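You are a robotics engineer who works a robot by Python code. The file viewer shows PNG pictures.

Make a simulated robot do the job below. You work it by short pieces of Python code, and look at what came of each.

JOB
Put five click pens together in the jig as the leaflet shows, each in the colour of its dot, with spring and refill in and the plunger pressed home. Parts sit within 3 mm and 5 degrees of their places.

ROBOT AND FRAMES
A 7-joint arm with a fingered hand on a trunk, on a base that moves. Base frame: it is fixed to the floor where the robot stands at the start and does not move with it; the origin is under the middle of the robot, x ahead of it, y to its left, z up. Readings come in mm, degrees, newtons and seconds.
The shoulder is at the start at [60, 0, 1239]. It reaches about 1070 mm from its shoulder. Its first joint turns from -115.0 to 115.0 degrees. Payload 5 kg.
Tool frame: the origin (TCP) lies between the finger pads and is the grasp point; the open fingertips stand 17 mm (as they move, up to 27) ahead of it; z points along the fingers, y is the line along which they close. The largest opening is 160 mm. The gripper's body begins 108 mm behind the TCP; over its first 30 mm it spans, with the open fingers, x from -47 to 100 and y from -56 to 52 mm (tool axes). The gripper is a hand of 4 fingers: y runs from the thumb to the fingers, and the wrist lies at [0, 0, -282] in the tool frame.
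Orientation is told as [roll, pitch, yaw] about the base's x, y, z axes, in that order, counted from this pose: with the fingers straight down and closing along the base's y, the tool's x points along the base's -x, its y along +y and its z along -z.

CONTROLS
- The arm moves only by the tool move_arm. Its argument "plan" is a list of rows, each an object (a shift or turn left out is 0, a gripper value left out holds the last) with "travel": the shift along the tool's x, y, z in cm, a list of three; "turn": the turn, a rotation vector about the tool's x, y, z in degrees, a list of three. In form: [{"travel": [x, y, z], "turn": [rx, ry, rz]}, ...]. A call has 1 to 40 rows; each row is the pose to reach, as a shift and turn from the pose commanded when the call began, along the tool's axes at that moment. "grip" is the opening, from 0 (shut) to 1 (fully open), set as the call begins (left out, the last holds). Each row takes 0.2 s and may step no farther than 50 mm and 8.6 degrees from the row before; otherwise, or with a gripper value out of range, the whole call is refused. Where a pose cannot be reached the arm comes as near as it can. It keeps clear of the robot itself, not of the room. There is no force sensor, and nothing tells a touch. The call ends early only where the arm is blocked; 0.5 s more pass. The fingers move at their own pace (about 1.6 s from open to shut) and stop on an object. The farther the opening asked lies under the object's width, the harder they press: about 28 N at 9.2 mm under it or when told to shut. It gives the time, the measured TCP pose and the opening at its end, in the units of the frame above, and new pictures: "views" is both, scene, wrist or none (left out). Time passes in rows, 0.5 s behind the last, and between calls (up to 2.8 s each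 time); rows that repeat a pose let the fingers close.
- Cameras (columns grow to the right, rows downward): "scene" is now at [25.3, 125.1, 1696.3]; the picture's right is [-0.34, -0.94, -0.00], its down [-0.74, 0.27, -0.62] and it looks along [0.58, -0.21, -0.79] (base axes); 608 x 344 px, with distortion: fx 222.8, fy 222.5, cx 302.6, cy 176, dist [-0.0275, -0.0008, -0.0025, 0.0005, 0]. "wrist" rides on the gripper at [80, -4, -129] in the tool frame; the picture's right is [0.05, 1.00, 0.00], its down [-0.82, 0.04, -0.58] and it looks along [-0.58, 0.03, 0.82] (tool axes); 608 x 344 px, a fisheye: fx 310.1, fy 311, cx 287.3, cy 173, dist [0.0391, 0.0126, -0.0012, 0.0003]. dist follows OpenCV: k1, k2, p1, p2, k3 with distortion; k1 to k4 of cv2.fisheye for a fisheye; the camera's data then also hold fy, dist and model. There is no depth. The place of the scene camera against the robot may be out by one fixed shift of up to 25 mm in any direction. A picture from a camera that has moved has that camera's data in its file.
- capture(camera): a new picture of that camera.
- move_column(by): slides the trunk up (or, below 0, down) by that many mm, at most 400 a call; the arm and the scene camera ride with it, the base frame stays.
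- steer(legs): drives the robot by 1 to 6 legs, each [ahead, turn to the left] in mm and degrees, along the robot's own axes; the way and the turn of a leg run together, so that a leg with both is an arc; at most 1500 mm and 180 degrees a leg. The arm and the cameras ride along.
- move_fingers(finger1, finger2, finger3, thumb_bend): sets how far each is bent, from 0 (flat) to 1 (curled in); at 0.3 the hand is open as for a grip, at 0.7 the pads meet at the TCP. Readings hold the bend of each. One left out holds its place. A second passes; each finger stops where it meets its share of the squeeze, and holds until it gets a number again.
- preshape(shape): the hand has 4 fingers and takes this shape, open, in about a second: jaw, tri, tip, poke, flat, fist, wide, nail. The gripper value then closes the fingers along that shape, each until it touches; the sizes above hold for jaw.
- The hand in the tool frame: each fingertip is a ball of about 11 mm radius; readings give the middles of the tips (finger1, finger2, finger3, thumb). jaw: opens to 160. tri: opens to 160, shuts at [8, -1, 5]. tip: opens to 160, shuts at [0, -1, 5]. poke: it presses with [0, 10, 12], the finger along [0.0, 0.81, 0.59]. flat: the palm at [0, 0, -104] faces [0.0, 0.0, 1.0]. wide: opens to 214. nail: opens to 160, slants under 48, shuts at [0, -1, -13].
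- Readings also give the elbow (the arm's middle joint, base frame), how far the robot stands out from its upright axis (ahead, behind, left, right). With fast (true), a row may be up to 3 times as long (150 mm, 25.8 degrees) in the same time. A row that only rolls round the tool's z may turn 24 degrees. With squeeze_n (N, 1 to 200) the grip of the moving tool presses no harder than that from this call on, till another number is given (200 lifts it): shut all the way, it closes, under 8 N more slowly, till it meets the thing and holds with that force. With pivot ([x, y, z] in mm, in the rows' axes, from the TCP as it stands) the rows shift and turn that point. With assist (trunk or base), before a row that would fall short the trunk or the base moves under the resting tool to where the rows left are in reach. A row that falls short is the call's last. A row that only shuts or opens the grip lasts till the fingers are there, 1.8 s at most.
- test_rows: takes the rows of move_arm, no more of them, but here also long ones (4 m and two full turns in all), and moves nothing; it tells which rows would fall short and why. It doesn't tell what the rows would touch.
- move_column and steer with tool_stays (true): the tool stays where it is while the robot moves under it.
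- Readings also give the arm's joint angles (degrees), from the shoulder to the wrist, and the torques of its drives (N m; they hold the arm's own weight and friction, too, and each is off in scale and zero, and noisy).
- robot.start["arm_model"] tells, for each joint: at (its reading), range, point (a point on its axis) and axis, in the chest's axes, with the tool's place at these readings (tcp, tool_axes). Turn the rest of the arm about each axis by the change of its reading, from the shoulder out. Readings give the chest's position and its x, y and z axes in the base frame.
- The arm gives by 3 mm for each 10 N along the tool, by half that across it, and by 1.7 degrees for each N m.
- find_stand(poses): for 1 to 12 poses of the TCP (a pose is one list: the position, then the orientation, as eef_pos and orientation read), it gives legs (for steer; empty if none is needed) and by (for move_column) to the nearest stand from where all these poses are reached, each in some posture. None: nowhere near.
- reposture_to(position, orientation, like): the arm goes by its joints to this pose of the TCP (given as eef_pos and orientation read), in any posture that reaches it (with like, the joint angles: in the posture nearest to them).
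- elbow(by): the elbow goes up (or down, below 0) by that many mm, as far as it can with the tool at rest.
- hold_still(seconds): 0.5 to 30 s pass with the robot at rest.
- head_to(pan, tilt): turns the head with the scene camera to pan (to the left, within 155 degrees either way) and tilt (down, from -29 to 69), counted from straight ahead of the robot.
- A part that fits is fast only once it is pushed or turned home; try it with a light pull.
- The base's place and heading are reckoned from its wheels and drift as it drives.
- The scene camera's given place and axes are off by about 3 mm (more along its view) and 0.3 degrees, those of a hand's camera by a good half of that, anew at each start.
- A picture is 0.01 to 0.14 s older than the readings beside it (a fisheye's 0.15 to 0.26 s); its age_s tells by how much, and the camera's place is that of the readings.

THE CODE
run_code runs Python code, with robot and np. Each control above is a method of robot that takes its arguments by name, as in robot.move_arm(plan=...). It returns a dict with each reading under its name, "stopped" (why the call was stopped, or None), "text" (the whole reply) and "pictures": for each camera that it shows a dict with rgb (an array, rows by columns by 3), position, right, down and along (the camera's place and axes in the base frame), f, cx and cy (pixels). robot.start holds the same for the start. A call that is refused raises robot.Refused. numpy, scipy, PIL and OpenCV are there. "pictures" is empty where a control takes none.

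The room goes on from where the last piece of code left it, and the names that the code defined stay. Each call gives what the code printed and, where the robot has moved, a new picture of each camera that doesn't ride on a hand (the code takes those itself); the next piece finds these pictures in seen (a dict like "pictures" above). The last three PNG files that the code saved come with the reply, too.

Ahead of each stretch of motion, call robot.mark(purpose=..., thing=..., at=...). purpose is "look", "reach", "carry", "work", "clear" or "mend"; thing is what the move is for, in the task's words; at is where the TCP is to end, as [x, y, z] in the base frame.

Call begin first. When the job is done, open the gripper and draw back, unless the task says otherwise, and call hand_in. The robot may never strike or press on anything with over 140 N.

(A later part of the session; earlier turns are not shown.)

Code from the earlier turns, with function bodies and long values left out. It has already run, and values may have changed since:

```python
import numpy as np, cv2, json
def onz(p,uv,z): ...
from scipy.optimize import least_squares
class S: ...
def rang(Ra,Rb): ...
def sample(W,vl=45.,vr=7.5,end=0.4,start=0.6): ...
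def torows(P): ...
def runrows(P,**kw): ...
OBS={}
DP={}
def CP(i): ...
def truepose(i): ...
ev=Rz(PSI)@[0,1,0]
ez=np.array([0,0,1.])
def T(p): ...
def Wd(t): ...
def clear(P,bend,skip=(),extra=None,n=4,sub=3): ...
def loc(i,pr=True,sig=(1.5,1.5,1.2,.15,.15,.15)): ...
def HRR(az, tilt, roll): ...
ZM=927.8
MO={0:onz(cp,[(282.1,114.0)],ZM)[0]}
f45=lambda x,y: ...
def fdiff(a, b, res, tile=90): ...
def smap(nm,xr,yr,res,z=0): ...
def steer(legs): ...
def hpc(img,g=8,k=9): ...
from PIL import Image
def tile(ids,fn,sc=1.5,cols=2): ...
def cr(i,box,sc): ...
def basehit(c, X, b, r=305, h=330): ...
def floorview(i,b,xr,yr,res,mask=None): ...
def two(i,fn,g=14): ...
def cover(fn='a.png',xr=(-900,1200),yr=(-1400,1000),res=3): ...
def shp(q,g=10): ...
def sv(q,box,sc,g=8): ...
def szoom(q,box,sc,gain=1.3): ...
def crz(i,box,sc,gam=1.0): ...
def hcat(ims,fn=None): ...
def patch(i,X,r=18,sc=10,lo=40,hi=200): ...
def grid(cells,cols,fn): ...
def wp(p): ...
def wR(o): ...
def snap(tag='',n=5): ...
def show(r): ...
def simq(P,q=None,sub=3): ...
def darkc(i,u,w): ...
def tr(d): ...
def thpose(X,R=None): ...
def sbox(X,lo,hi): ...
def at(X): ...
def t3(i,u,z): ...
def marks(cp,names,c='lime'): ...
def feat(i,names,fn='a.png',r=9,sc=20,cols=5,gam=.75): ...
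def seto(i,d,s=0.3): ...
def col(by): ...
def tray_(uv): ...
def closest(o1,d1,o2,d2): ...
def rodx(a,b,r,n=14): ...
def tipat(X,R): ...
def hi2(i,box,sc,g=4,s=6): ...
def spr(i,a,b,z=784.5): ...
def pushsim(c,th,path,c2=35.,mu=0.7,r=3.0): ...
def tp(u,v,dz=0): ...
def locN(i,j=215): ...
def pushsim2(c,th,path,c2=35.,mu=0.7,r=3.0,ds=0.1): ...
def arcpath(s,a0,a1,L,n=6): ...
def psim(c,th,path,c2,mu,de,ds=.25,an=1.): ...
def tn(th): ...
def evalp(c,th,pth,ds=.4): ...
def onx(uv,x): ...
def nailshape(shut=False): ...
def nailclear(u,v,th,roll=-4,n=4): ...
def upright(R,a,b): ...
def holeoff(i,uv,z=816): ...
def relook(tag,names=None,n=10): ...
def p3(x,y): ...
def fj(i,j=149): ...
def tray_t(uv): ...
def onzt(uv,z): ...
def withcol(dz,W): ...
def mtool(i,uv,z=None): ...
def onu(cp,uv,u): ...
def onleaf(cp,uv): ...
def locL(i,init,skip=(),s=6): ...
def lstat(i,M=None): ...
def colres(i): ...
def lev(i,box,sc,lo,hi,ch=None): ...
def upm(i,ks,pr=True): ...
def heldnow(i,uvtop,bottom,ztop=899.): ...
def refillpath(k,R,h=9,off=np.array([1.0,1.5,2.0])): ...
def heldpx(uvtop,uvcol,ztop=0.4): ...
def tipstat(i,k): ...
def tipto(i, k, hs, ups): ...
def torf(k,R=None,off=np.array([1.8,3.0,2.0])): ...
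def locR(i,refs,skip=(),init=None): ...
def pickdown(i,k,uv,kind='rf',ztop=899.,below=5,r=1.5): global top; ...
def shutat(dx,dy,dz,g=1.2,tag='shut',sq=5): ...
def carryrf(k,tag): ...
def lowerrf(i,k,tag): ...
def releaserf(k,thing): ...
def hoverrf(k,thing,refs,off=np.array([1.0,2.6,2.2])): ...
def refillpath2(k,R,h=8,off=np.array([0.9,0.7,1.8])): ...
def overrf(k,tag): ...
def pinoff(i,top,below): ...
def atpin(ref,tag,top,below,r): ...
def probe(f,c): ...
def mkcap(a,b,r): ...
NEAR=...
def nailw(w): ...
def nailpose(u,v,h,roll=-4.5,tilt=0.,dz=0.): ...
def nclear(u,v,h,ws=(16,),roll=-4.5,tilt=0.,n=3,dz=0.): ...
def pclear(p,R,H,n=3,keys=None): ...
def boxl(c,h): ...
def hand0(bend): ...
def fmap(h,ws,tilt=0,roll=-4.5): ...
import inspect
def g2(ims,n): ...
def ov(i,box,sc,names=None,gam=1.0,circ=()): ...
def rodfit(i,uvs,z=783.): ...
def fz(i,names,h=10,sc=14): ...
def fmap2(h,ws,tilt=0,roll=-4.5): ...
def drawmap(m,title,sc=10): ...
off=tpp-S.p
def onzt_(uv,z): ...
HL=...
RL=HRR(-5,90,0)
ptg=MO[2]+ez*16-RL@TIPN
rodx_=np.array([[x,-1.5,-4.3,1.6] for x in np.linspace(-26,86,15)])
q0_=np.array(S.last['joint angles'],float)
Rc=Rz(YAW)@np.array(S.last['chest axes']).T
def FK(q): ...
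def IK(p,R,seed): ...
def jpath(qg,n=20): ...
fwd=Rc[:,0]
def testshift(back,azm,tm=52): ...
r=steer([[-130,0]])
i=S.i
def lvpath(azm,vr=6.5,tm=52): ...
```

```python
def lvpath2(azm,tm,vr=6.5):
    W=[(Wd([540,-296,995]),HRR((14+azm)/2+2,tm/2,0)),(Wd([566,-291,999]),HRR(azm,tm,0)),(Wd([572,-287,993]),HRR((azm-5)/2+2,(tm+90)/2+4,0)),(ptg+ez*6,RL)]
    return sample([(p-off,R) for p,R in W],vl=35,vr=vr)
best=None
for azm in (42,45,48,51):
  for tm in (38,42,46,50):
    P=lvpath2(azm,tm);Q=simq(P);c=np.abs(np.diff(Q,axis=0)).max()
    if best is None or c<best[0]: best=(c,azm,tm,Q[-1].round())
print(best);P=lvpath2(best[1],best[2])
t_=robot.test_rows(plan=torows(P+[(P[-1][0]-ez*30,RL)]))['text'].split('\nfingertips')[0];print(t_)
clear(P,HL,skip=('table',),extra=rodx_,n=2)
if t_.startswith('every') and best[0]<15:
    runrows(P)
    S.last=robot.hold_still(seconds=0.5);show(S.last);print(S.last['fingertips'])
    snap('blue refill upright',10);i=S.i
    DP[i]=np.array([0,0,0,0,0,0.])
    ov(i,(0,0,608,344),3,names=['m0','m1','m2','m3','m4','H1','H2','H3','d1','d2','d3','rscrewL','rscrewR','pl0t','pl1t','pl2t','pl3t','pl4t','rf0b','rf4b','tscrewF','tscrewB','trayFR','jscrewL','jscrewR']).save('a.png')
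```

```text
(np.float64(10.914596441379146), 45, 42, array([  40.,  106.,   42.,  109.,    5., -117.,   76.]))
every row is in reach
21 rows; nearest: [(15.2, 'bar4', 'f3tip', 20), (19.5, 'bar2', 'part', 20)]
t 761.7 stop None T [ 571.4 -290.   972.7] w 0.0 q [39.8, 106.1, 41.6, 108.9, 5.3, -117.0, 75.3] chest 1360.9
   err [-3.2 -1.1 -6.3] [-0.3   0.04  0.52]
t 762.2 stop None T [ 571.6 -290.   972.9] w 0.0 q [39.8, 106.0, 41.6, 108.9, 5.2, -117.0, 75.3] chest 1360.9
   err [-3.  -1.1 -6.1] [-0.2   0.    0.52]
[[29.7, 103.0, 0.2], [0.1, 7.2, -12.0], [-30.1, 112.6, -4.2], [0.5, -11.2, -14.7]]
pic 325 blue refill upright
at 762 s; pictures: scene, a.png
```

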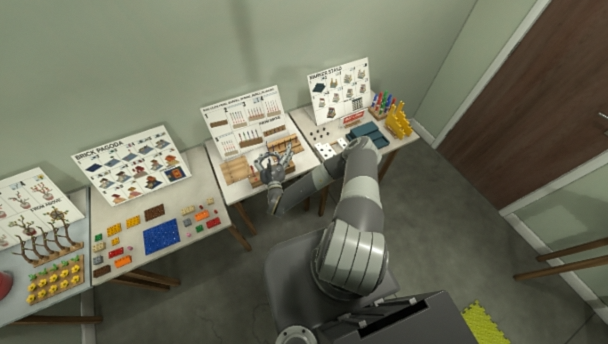

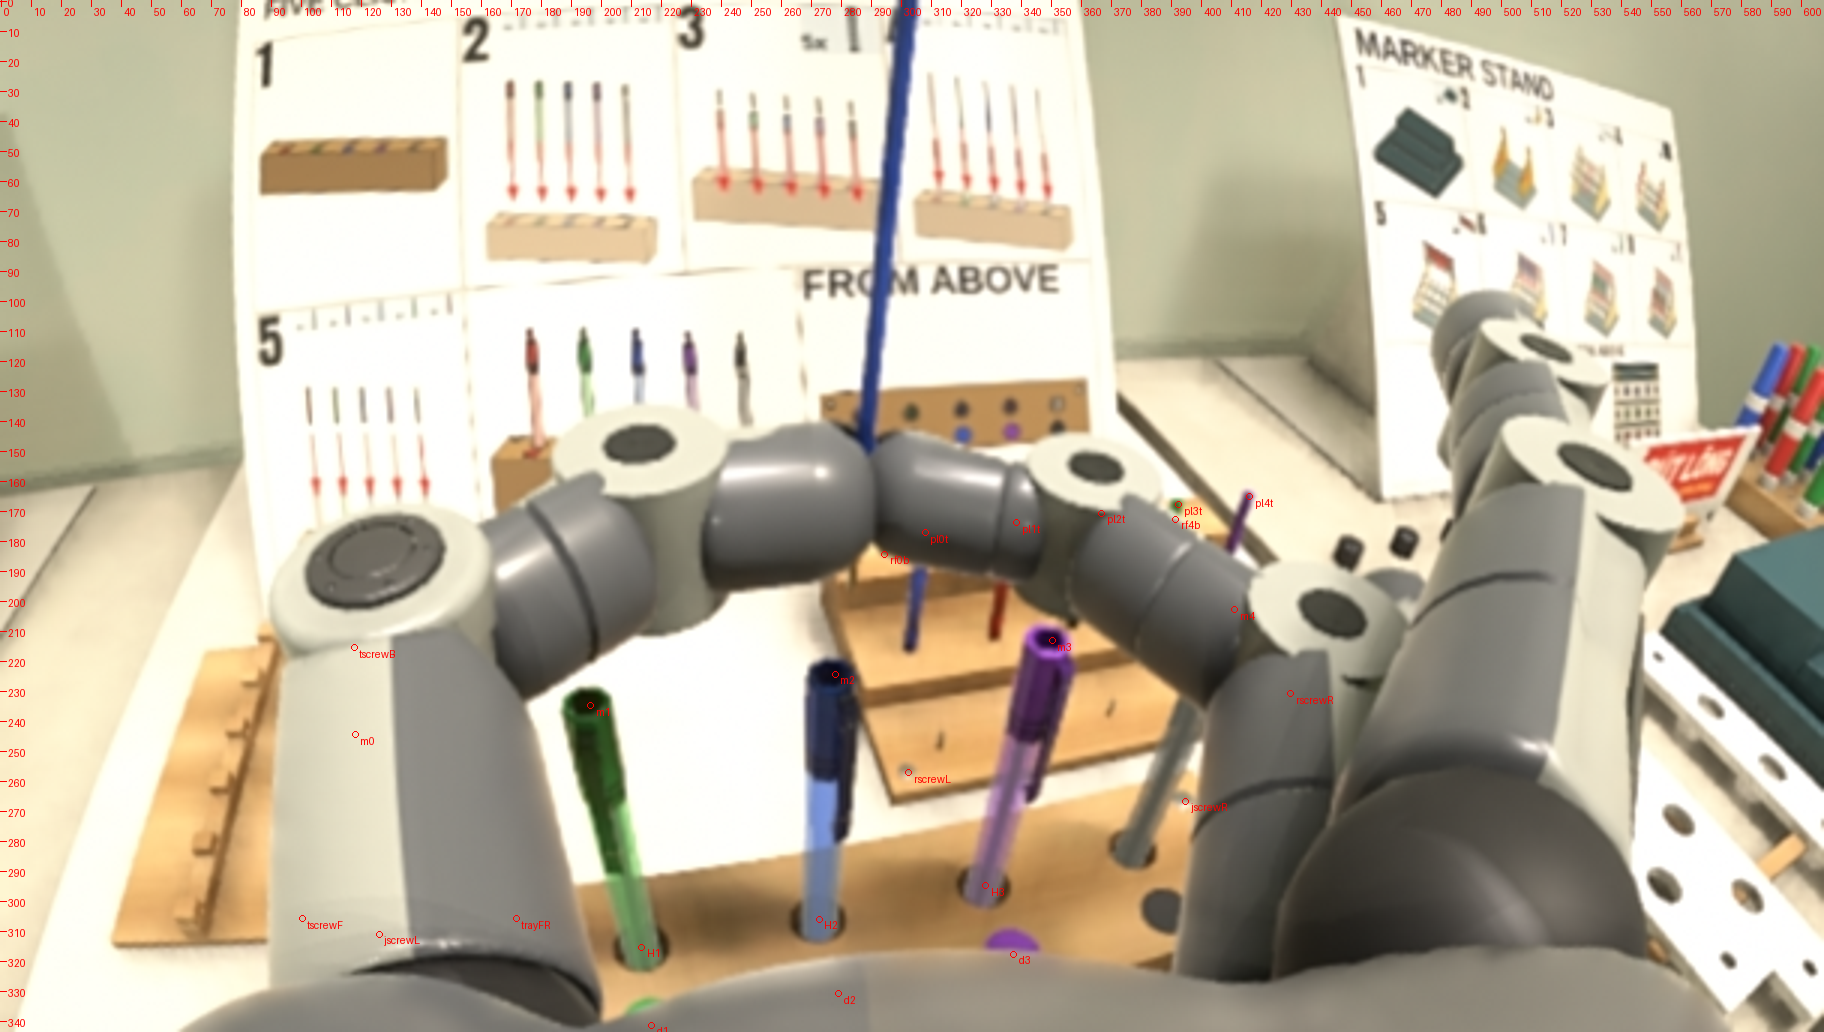

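```python
i=325
try:
    locL(i,[0,1,0,0,0,0])
except Exception as e: print(e)
print([k[1] for k in OBS if k[0]==i])
fz(i,['rscrewL','jscrewR','pl4t','pl3t','H1','H2','H3','H4','m1','m2','m3','d4'],h=12,sc=12).save('a.png')
hcat([ov(324,(260,130,310,240),12,gam=0.7),ov(i,(260,130,310,240),12,gam=0.8)]).save('b.png')
```

```text
loc 325 [ 0.78 -1.03 -1.81  0.14 -0.14  0.01] sd [0.26 0.3  0.77] res {'Lh2': [0.2, -0.1], 'Lf1': [-0.3, 0.2], 'Lf2': [-0.3, 0.2], 'Lf3': [-0.9, -0.2], 'Lf4': [0.7, 0.0], 'Lf5': [0.2, -0.1], 'Lf6': [1.0, -0.5], 'Ls0': [-0.8, 0.6], 'Ls2': [0.1, 0.0]}
['Lh2', 'Lf1', 'Lf2', 'Lf3', 'Lf4', 'Lf5', 'Lf6', 'Ls0', 'Ls2']
at 762 s; pictures: a.png, b.png
```

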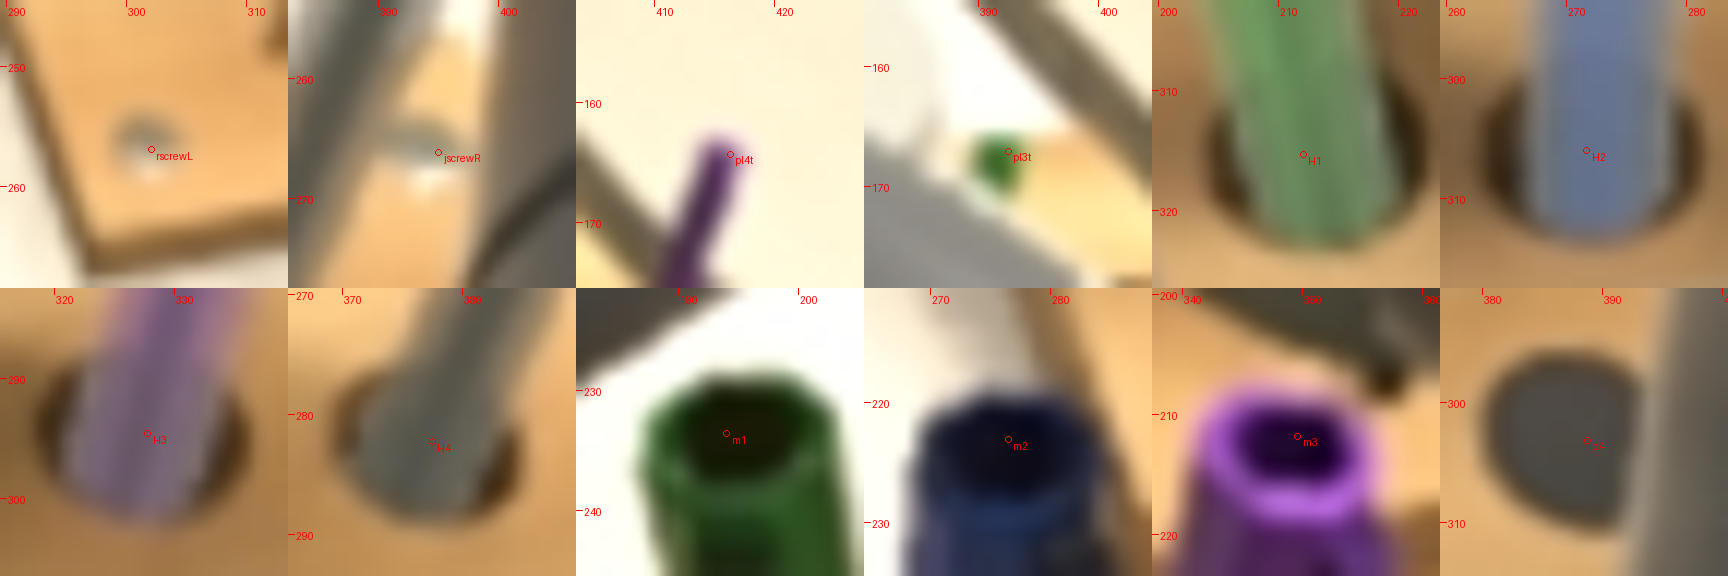

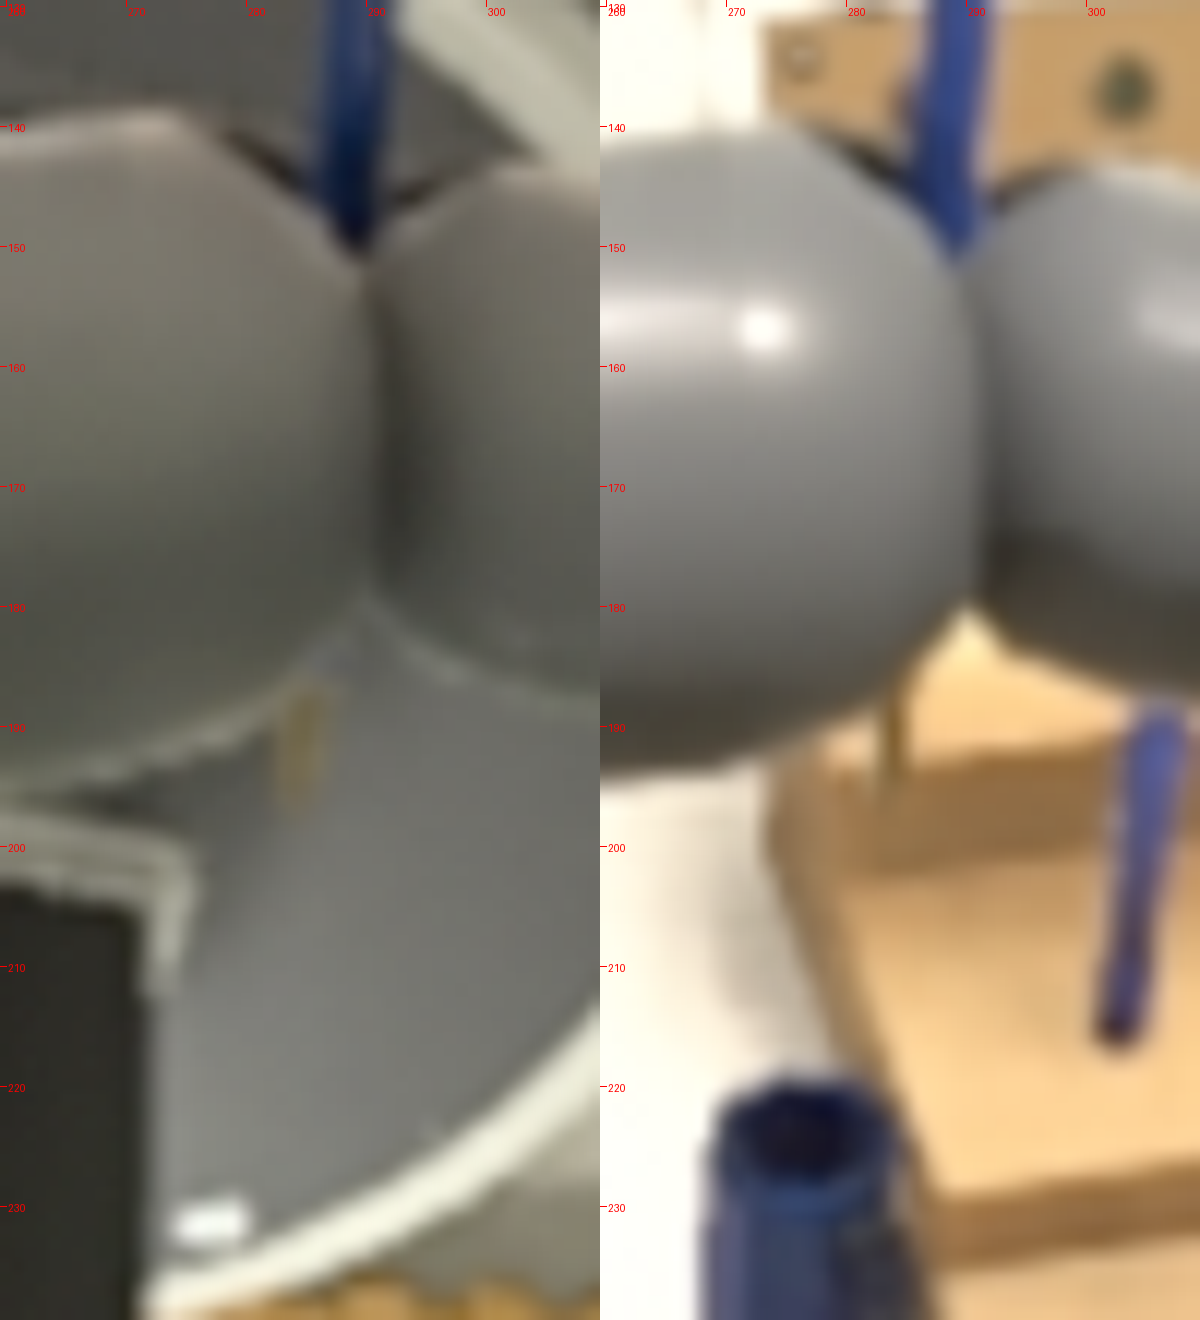

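```python
seto(i,{'rscrewL':(-0.3,0),'jscrewR':(-1.0,0.3),'pl4t':(-0.7,0.2),'H1':(1.0,0),'H2':(0.3,0.2),'H3':(-0.4,0.2),'H4':(-0.7,0.6),'d4':(-0.8,0.2)},0.4)
loc(i,sig=(4,4,4,.4,.4,.4))
for k,uv in ((1,(195.2,233.9)),(2,(276.3,224.0)),(3,(348.8,212.7))):
    print(k,T(MO[k]).round(1),T(onz(CP(i),[uv],ZM)[0]).round(1))
M2=onz(CP(i),[(276.3,224.0)],ZM)[0]
tpp,tR=truepose(i);TIPN=onzt_((283.9,197.6),-4.3);print(TIPN,'mouth tool',(tR.T@(M2-tpp)).round(2),'old',(tR.T@(MO[2]-tpp)).round(2))
print('vertical in tool',tR.T@ez)
for uv in [(288.4,145),(292,100),(302.3,2)]: print(uv,onzt_(uv,-4.3).round(2))
def width(i,y0,y1,xc):
    a=S.pics[i]['rgb'][y0:y1,xc-9:xc+10].astype(float)[...,0].mean(0);bg=(a[:3].mean()+a[-3:].mean())/2;return round(float(((bg-a)/(bg-a.min())).clip(0,1).sum()),2)
print([(j,width(j,2,6,x),width(j,40,44,x2),width(j,100,104,x3)) for j,x,x2,x3 in ((321,283,284,286),(322,299,296,291),(325,302,298,292))])
```

```text
loc 325 [ 0.65 -0.73 -0.18  0.08  0.16 -0.04] sd [0.18 0.24 0.44] res {'Lh2': [0.3, 0.0], 'Lf1': [-0.1, 0.2], 'Lf2': [-0.3, 0.2], 'Lf3': [-1.0, -0.2], 'Lf4': [0.7, 0.0], 'Lf5': [0.3, -0.1], 'Lf6': [0.9, -0.5], 'Ls0': [-1.0, 0.6], 'Ls2': [-0.3, -0.0], 'rscrewL': [0.1, -0.1], 'jscrewR': [0.3, -0.0], 'pl4t': [0.3, 0.1], 'H1': [-0.4, 0.1], 'H2': [-0.2, -0.0], 'H3': [0.1, -0.0], 'H4': [0.1, -0.4], 'd4': [0.1, -0.0]}
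1 [ 567.9 -237.   927.8] [ 568.9 -237.1  927.8]
2 [ 567.8 -283.3  927.8] [ 568.5 -283.2  927.8]
3 [ 568.  -328.8  927.8] [ 568.7 -328.6  927.8]
[-25.83  -2.03  -4.3 ] mouth tool [-44.83  -5.5   -5.27] old [-44.83  -5.17  -5.87]
vertical in tool [ 1.  0. -0.]
(288.4, 145) [ 6.52 -1.4  -4.3 ]
(292, 100) [29.4  -1.06 -4.3 ]
(302.3, 2) [71.44  0.48 -4.3 ]
[(321, 6.61, 6.03, 6.9), (322, 7.0, 5.33, 6.97), (325, 7.83, 6.29, 5.57)]
at 762 s; pictures: none, as the robot has not moved
```

```python
TIPN=onzt_((283.9,197.6),-4.0);AIM=TIPN+[0,0.35,0]
def lst(i,uv):
    tpp,tR=truepose(i);M=onz(CP(i),[uv],ZM+0.3)[0];t=tR.T@(M-tpp);print('mouth',T(M).round(1),'tool',t.round(2),'gap %.1f'%(TIPN[0]-t[0]),'need y,z',(t-AIM)[1:].round(2));return t-AIM
e=lst(i,(276.3,224.0))
d=S.R@np.array([0,e[1],e[2]])*0.9
runrows([(S.p+d*0.6-ez*6,S.R),(S.p+d-ez*12,S.R)])
S.last=robot.hold_still(seconds=0.5);show(S.last);print(S.last['fingertips'])
snap('blue refill gap 6',10);i=S.i
locR(i,[325],init=DP[325])
ov(i,(255,170,315,230),18,gam=0.8,names=['m2']).save('b.png')
```

```text
mouth [ 568.2 -283.1  928.1] tool [-44.53  -5.5   -5.58] gap 18.5 need y,z [-3.82 -1.58]
t 762.8 stop None T [ 570.9 -285.2  962.2] w 0.0 q [39.1, 107.5, 41.4, 107.3, 4.7, -117.1, 75.7] chest 1360.8
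   err [-3.5 -0.  -4.8] [-0.3  -0.02  0.52]
t 763.3 stop None T [ 570.8 -285.7  962.5] w 0.0 q [39.2, 107.4, 41.4, 107.4, 4.7, -117.0, 75.6] chest 1360.9
   err [-3.5 -0.5 -4.5] [-0.2   0.02  0.42]
[[29.9, 102.5, 0.6], [0.1, 7.2, -12.0], [-30.0, 110.7, -4.9], [0.5, -11.2, -14.7]]
pic 326 blue refill gap 6
loc 326 [ 1.33 -0.87 -0.74  0.14  0.15  0.05] sd [0.24 0.27 0.53] res {'Lh2': [0.6, 0.0], 'Lf1': [-0.2, 0.3], 'Lf2': [-0.3, 0.2], 'Lf3': [-1.0, -0.5], 'Lf4': [0.7, -0.1], 'Lf6': [1.1, -0.5], 'Ls0': [-1.0, 0.6], 'Ls2': [-0.3, -0.1], 'rscrewL': [0.2, 0.4], 'pl4t': [0.3, 0.2], 'H1': [-0.4, -0.1], 'H2': [0.1, -0.3], 'H3': [0.2, -0.0], 'H4': [-0.1, -0.1]}
at 763 s; pictures: scene, b.png
```

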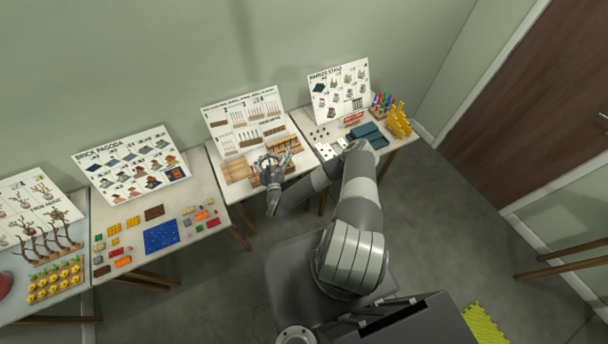

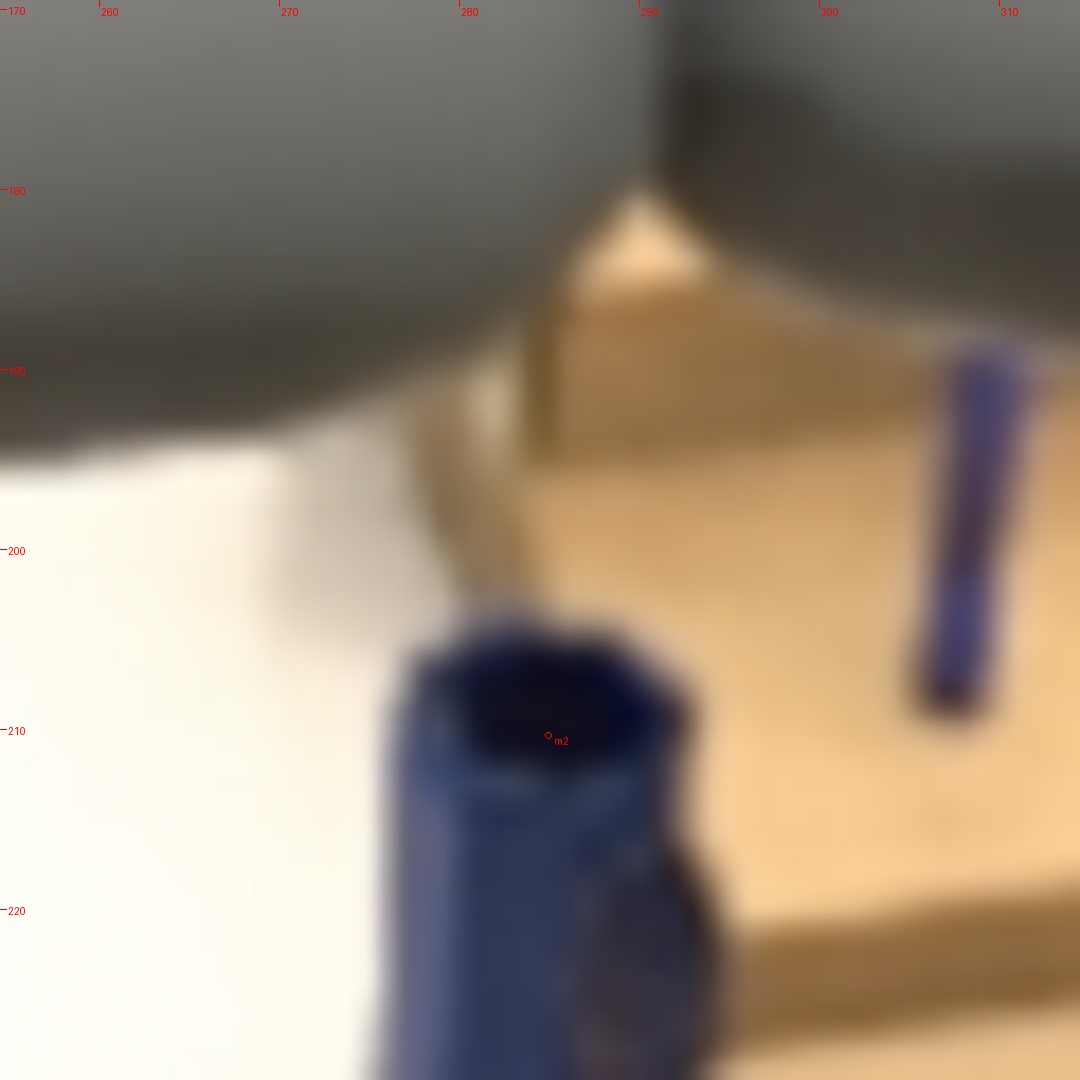

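```python
TIPN=onzt_((284.3,197.3),-4.0);AIM=TIPN+[0,0.35,0]
e=lst(i,(284.5,208.9))
tpp,tR=truepose(i);print((tR.T@(MO[2]-tpp)).round(2))
for dep in (8,11,13): print(dep,pclear(tpp+ez*(e[0]-dep),tR,HL,3,keys=['bar0','bar1','bar2','bar3','bar4']),pclear(tpp+ez*(e[0]-dep),tR,nailw(8),2,keys=['bar0','bar1','bar2','bar3','bar4']))
ov(i,(150,130,480,300),5,gam=0.9).save('b.png')
```

```text
mouth [ 568.7 -283.2  928.1] tool [-34.49  -1.31  -3.63] gap 8.6 need y,z [0.16 0.37]
[-34.8   -1.02  -4.46]
8 [(3.2, 'bar4', 'f3tip'), (4.9, 'bar1', 'thmid'), (9.2, 'bar2', 'thtip')] [(4.3, 'bar1', 'thmid'), (11.5, 'bar2', 'thtip')]
11 [(2.1, 'bar1', 'thmid'), (3.2, 'bar4', 'f3tip'), (6.6, 'bar2', 'f2tip')] [(1.4, 'bar1', 'thmid'), (9.2, 'bar2', 'thtip')]
13 [(0.2, 'bar1', 'thmid'), (3.2, 'bar4', 'f3tip'), (4.8, 'bar2', 'f2tip')] [(-0.5, 'bar1', 'thmid'), (7.7, 'bar2', 'thtip')]
at 763 s; pictures: b.png
```

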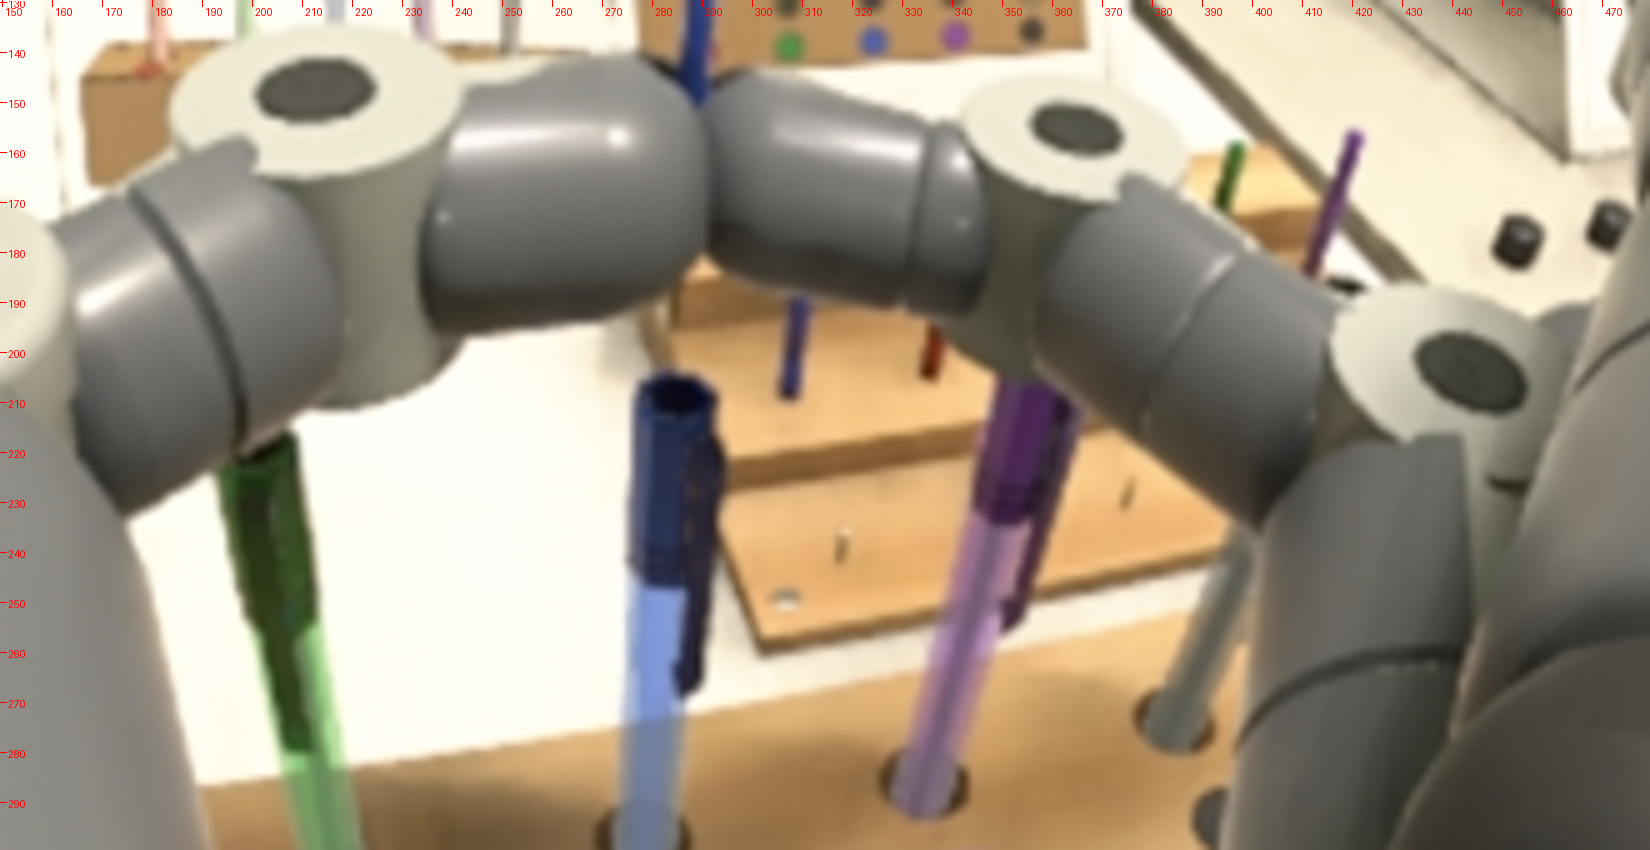

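```python
col(-12.5)
S.last=robot.hold_still(seconds=0.5);show(S.last);print(S.last['fingertips'],S.last['joint torques'])
snap('blue refill tip in',10);i=S.i
locR(i,[326,325],init=DP[326])
tpp,tR=truepose(i);print((tR.T@(Wd([568.6,-283.2,928.1])-tpp)).round(2))
hcat([ov(i,(255,165,315,225),15,gam=0.7,names=['m2']),ov(i,(260,0,320,150),6,gam=0.9)]).save('b.png')
```

```text
t 764.2 stop None T [ 571.7 -284.6  949.5] w 0.0 q [38.8, 107.1, 41.1, 107.4, 5.3, -117.5, 76.3] chest 1347.2
   err [-2.8  0.7 -5. ] [-0.2  -0.02  0.72]
t 764.7 stop None T [ 571.2 -285.   949.1] w 0.0 q [38.8, 107.2, 41.1, 107.3, 5.3, -117.5, 76.3] chest 1347.2
   err [-3.2  0.3 -5.4] [-0.2   0.01  0.52]
[[29.9, 102.5, 0.6], [0.1, 7.2, -12.0], [-30.0, 110.7, -4.9], [0.5, -11.2, -14.7]] [1.09, -18.57, 10.83, 3.41, -1.63, -1.89, -0.07]
pic 327 blue refill tip in
loc 327 [ 0.62 -0.94 -0.36  0.1   0.15 -0.04] sd [0.24 0.25 0.5 ] res {'Lh2': [0.6, -0.3], 'Lf1': [-0.2, 0.4], 'Lf2': [-0.3, 0.1], 'Lf3': [-1.3, -0.4], 'Lf4': [0.4, 0.1], 'Lf6': [1.1, -0.4], 'Ls0': [-0.9, 0.7], 'rscrewL': [0.0, 0.4], 'pl4t': [0.1, 0.1], 'H1': [-0.4, -0.1], 'H2': [0.1, -0.3], 'H3': [-0.0, 0.4], 'H4': [0.0, -0.2], 'Lf5': [0.5, -0.4]}
[-21.96  -1.1   -3.71]
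at 765 s; pictures: scene, b.png
```

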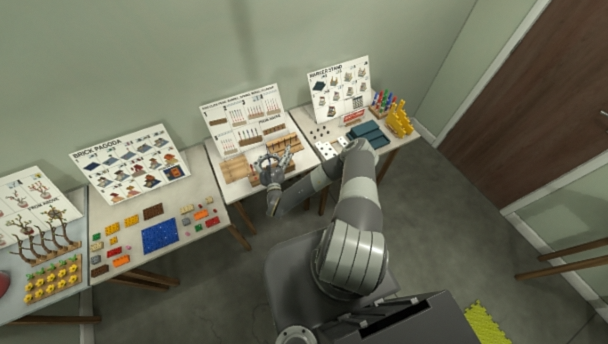

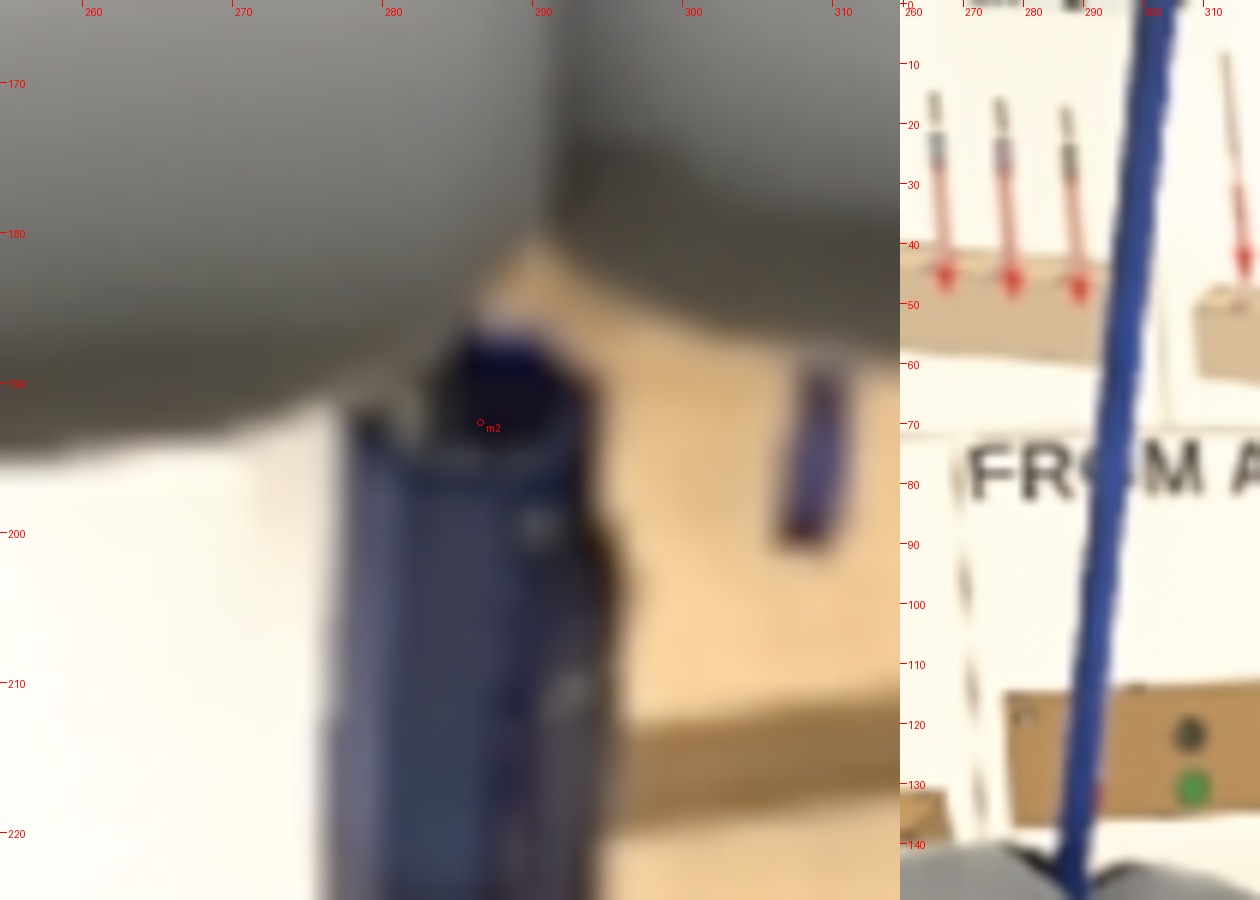

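```python
import inspect
Image.fromarray(S.pics[327]['rgb']).resize((1216,688),Image.BICUBIC).save('a.png')
hcat([crz(326,(240,120,340,230),6),crz(327,(240,120,340,230),6)],'b.png')
print(NEAR)
print(HL)
```

```text
['jig', 'tray', 'rib1', 'rib2', 'rack1', 'rack2', 'rack3', 'leaflet', 'pl0', 'pl1', 'pl2', 'pl3', 'pl4', 'bar0', 'bar1', 'bar2', 'bar3', 'bar4', 'peg0', 'peg1', 'peg2', 'peg3', 'peg4']
{'b': [0.3, 0.3, 0.3, 0.3], 'f1': [(73, -60), (92, -25), (100, 2)], 'f3': [(73, -60), (92, -25), (100, 2)], 'f2': [(58, -52), (31, -19), (7.5, -12)], 'th': [(-65, -50), (-36, -17), (-11, -14)]}
at 765 s; pictures: a.png, b.png
```

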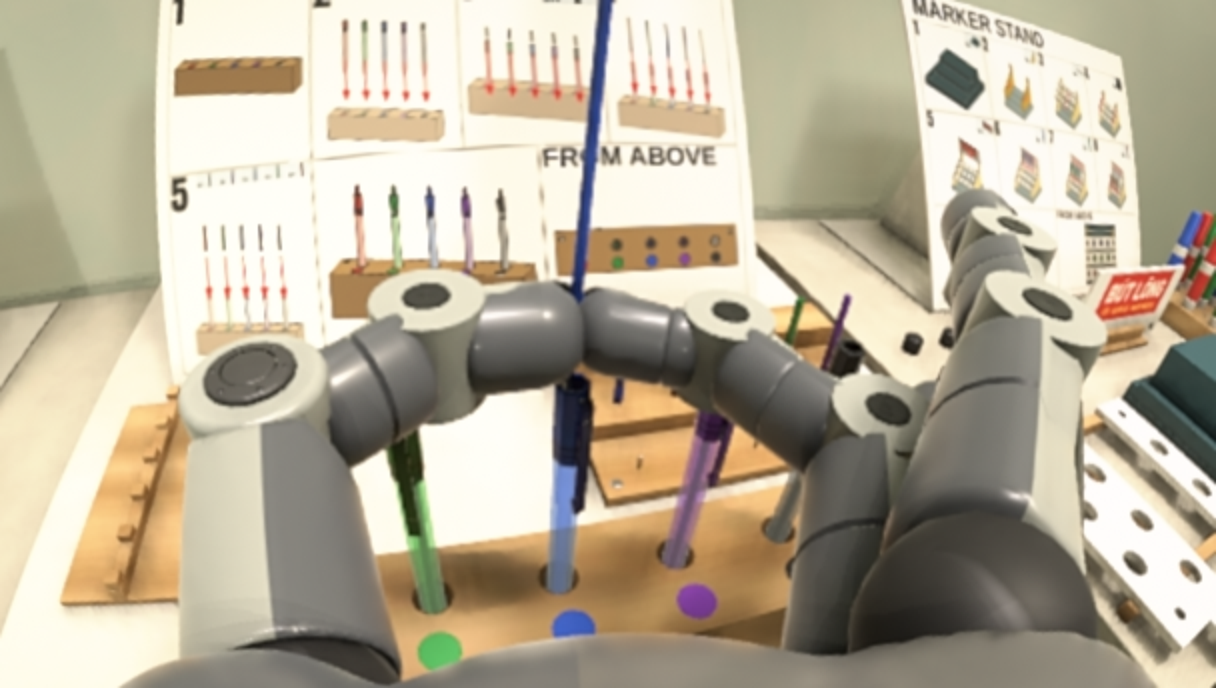

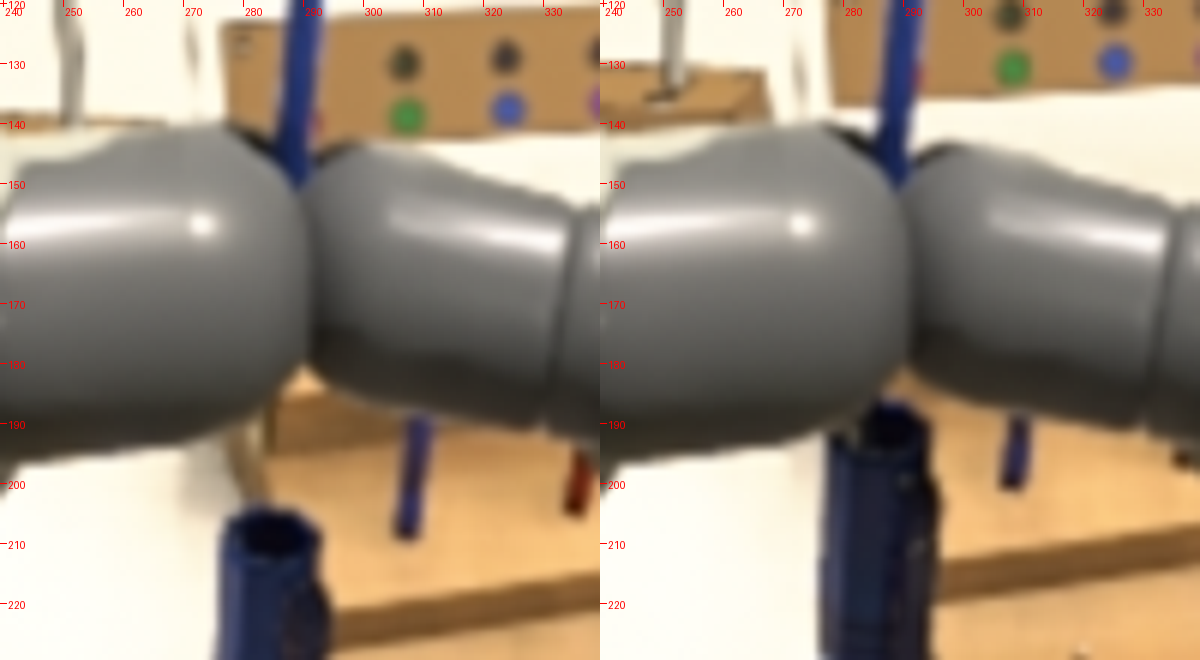

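```python
robot.mark(purpose='carry',thing='blue refill',at=[float(x) for x in S.p-ez*7])
col(-7);S.last=robot.hold_still(seconds=0.5);snap('blue refill deeper',20)
Image.fromarray(S.pics[S.i]['rgb']).resize((1216,688),Image.BICUBIC).save('a.png')
hcat([crz(m,(260,0,330,230),5,0.6) for m in (326,327,S.i)],'b.png')
```

```text
t 765.4 stop None T [ 571.6 -285.2  941.9] w 0.0 q [38.7, 107.4, 41.0, 106.9, 5.2, -117.4, 76.4] chest 1341.4
   err [-2.8  0.1 -5.6] [-0.2  -0.02  0.52]
pic 328 blue refill deeper
at 766 s; pictures: scene, a.png, b.png
```

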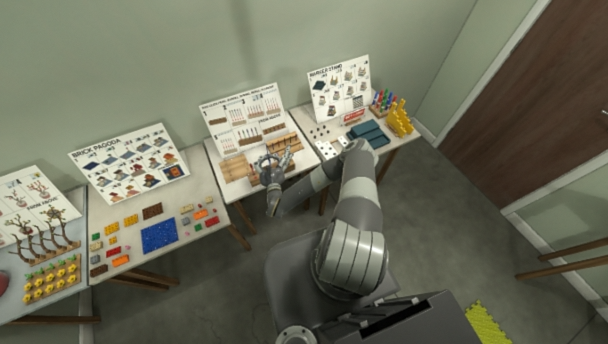

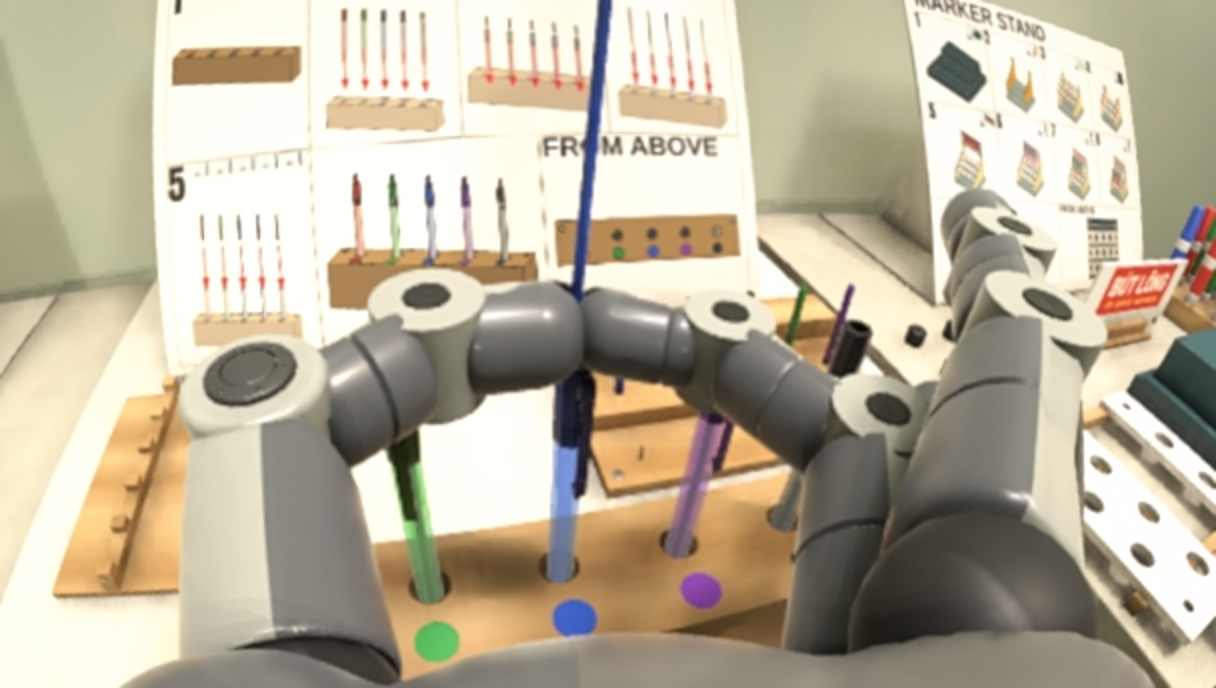

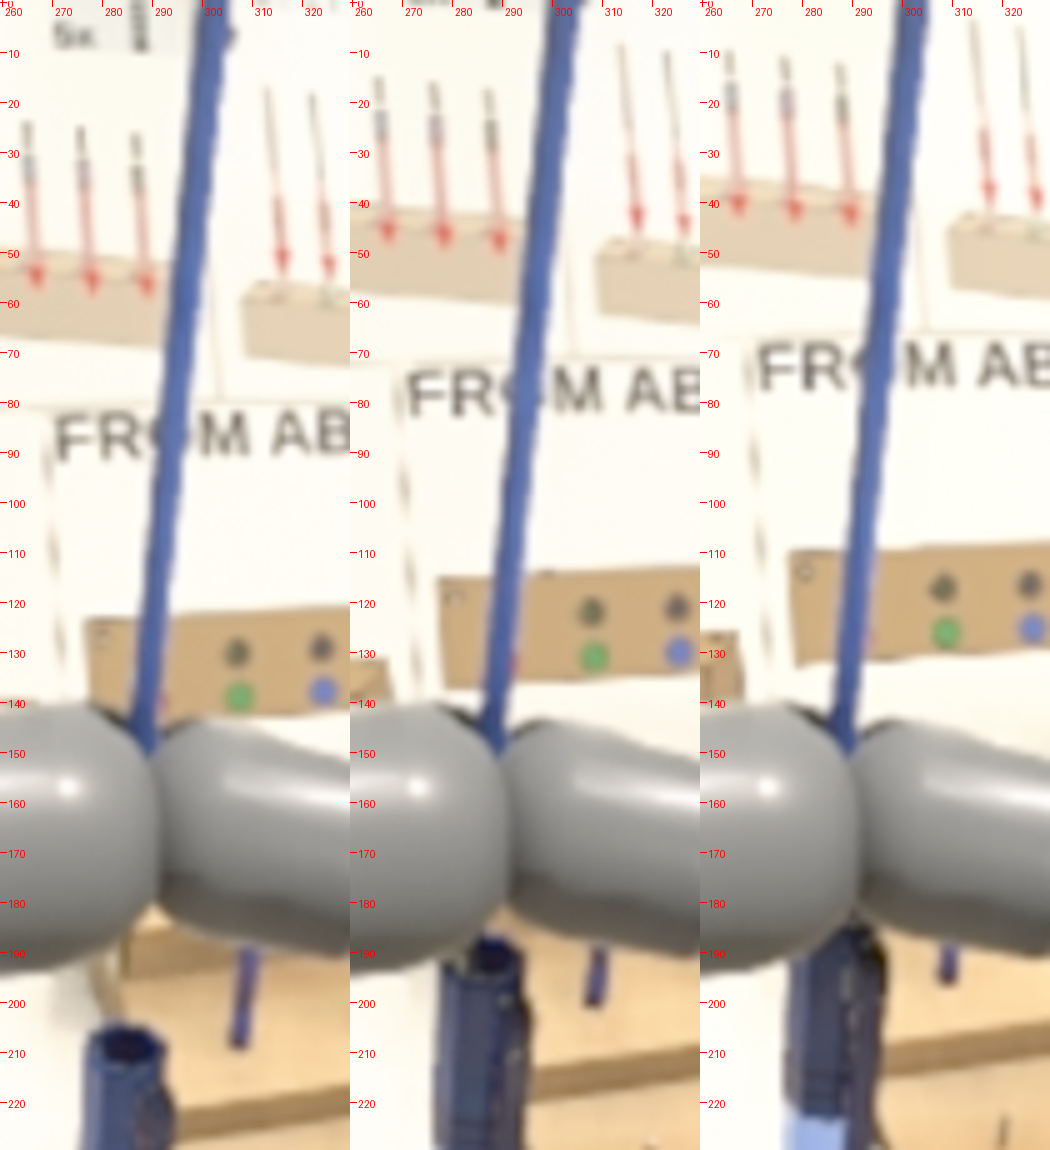

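```python
robot.mark(purpose='clear',thing='blue refill',at=[float(x) for x in S.p+ez*50])
runrows([(S.p,S.R)],grip=9/160,squeeze_n=30);S.last=robot.hold_still(seconds=0.6);snap('blue refill released',20)
print(S.last['gripper_width'],S.last['fingertips'])
Image.fromarray(S.pics[S.i]['rgb']).resize((1216,688),Image.BICUBIC).save('a.png')
hcat([crz(m,(255,100,325,305),6,0.7) for m in (328,S.i)],'b.png')
```

```text
t 767.2 stop None T [ 571.5 -285.1  941.7] w 9.0 q [38.7, 107.4, 41.0, 106.9, 5.2, -117.4, 76.4] chest 1341.5
   err [-2.9  0.2 -5.8] [-0.2   0.01  0.52]
pic 329 blue refill released
9.3 [[29.5, 123.5, -15.3], [-0.6, 15.2, -12.6], [-30.9, 125.4, -15.4], [0.5, -17.0, -14.4]]
at 768 s; pictures: scene, a.png, b.png
```

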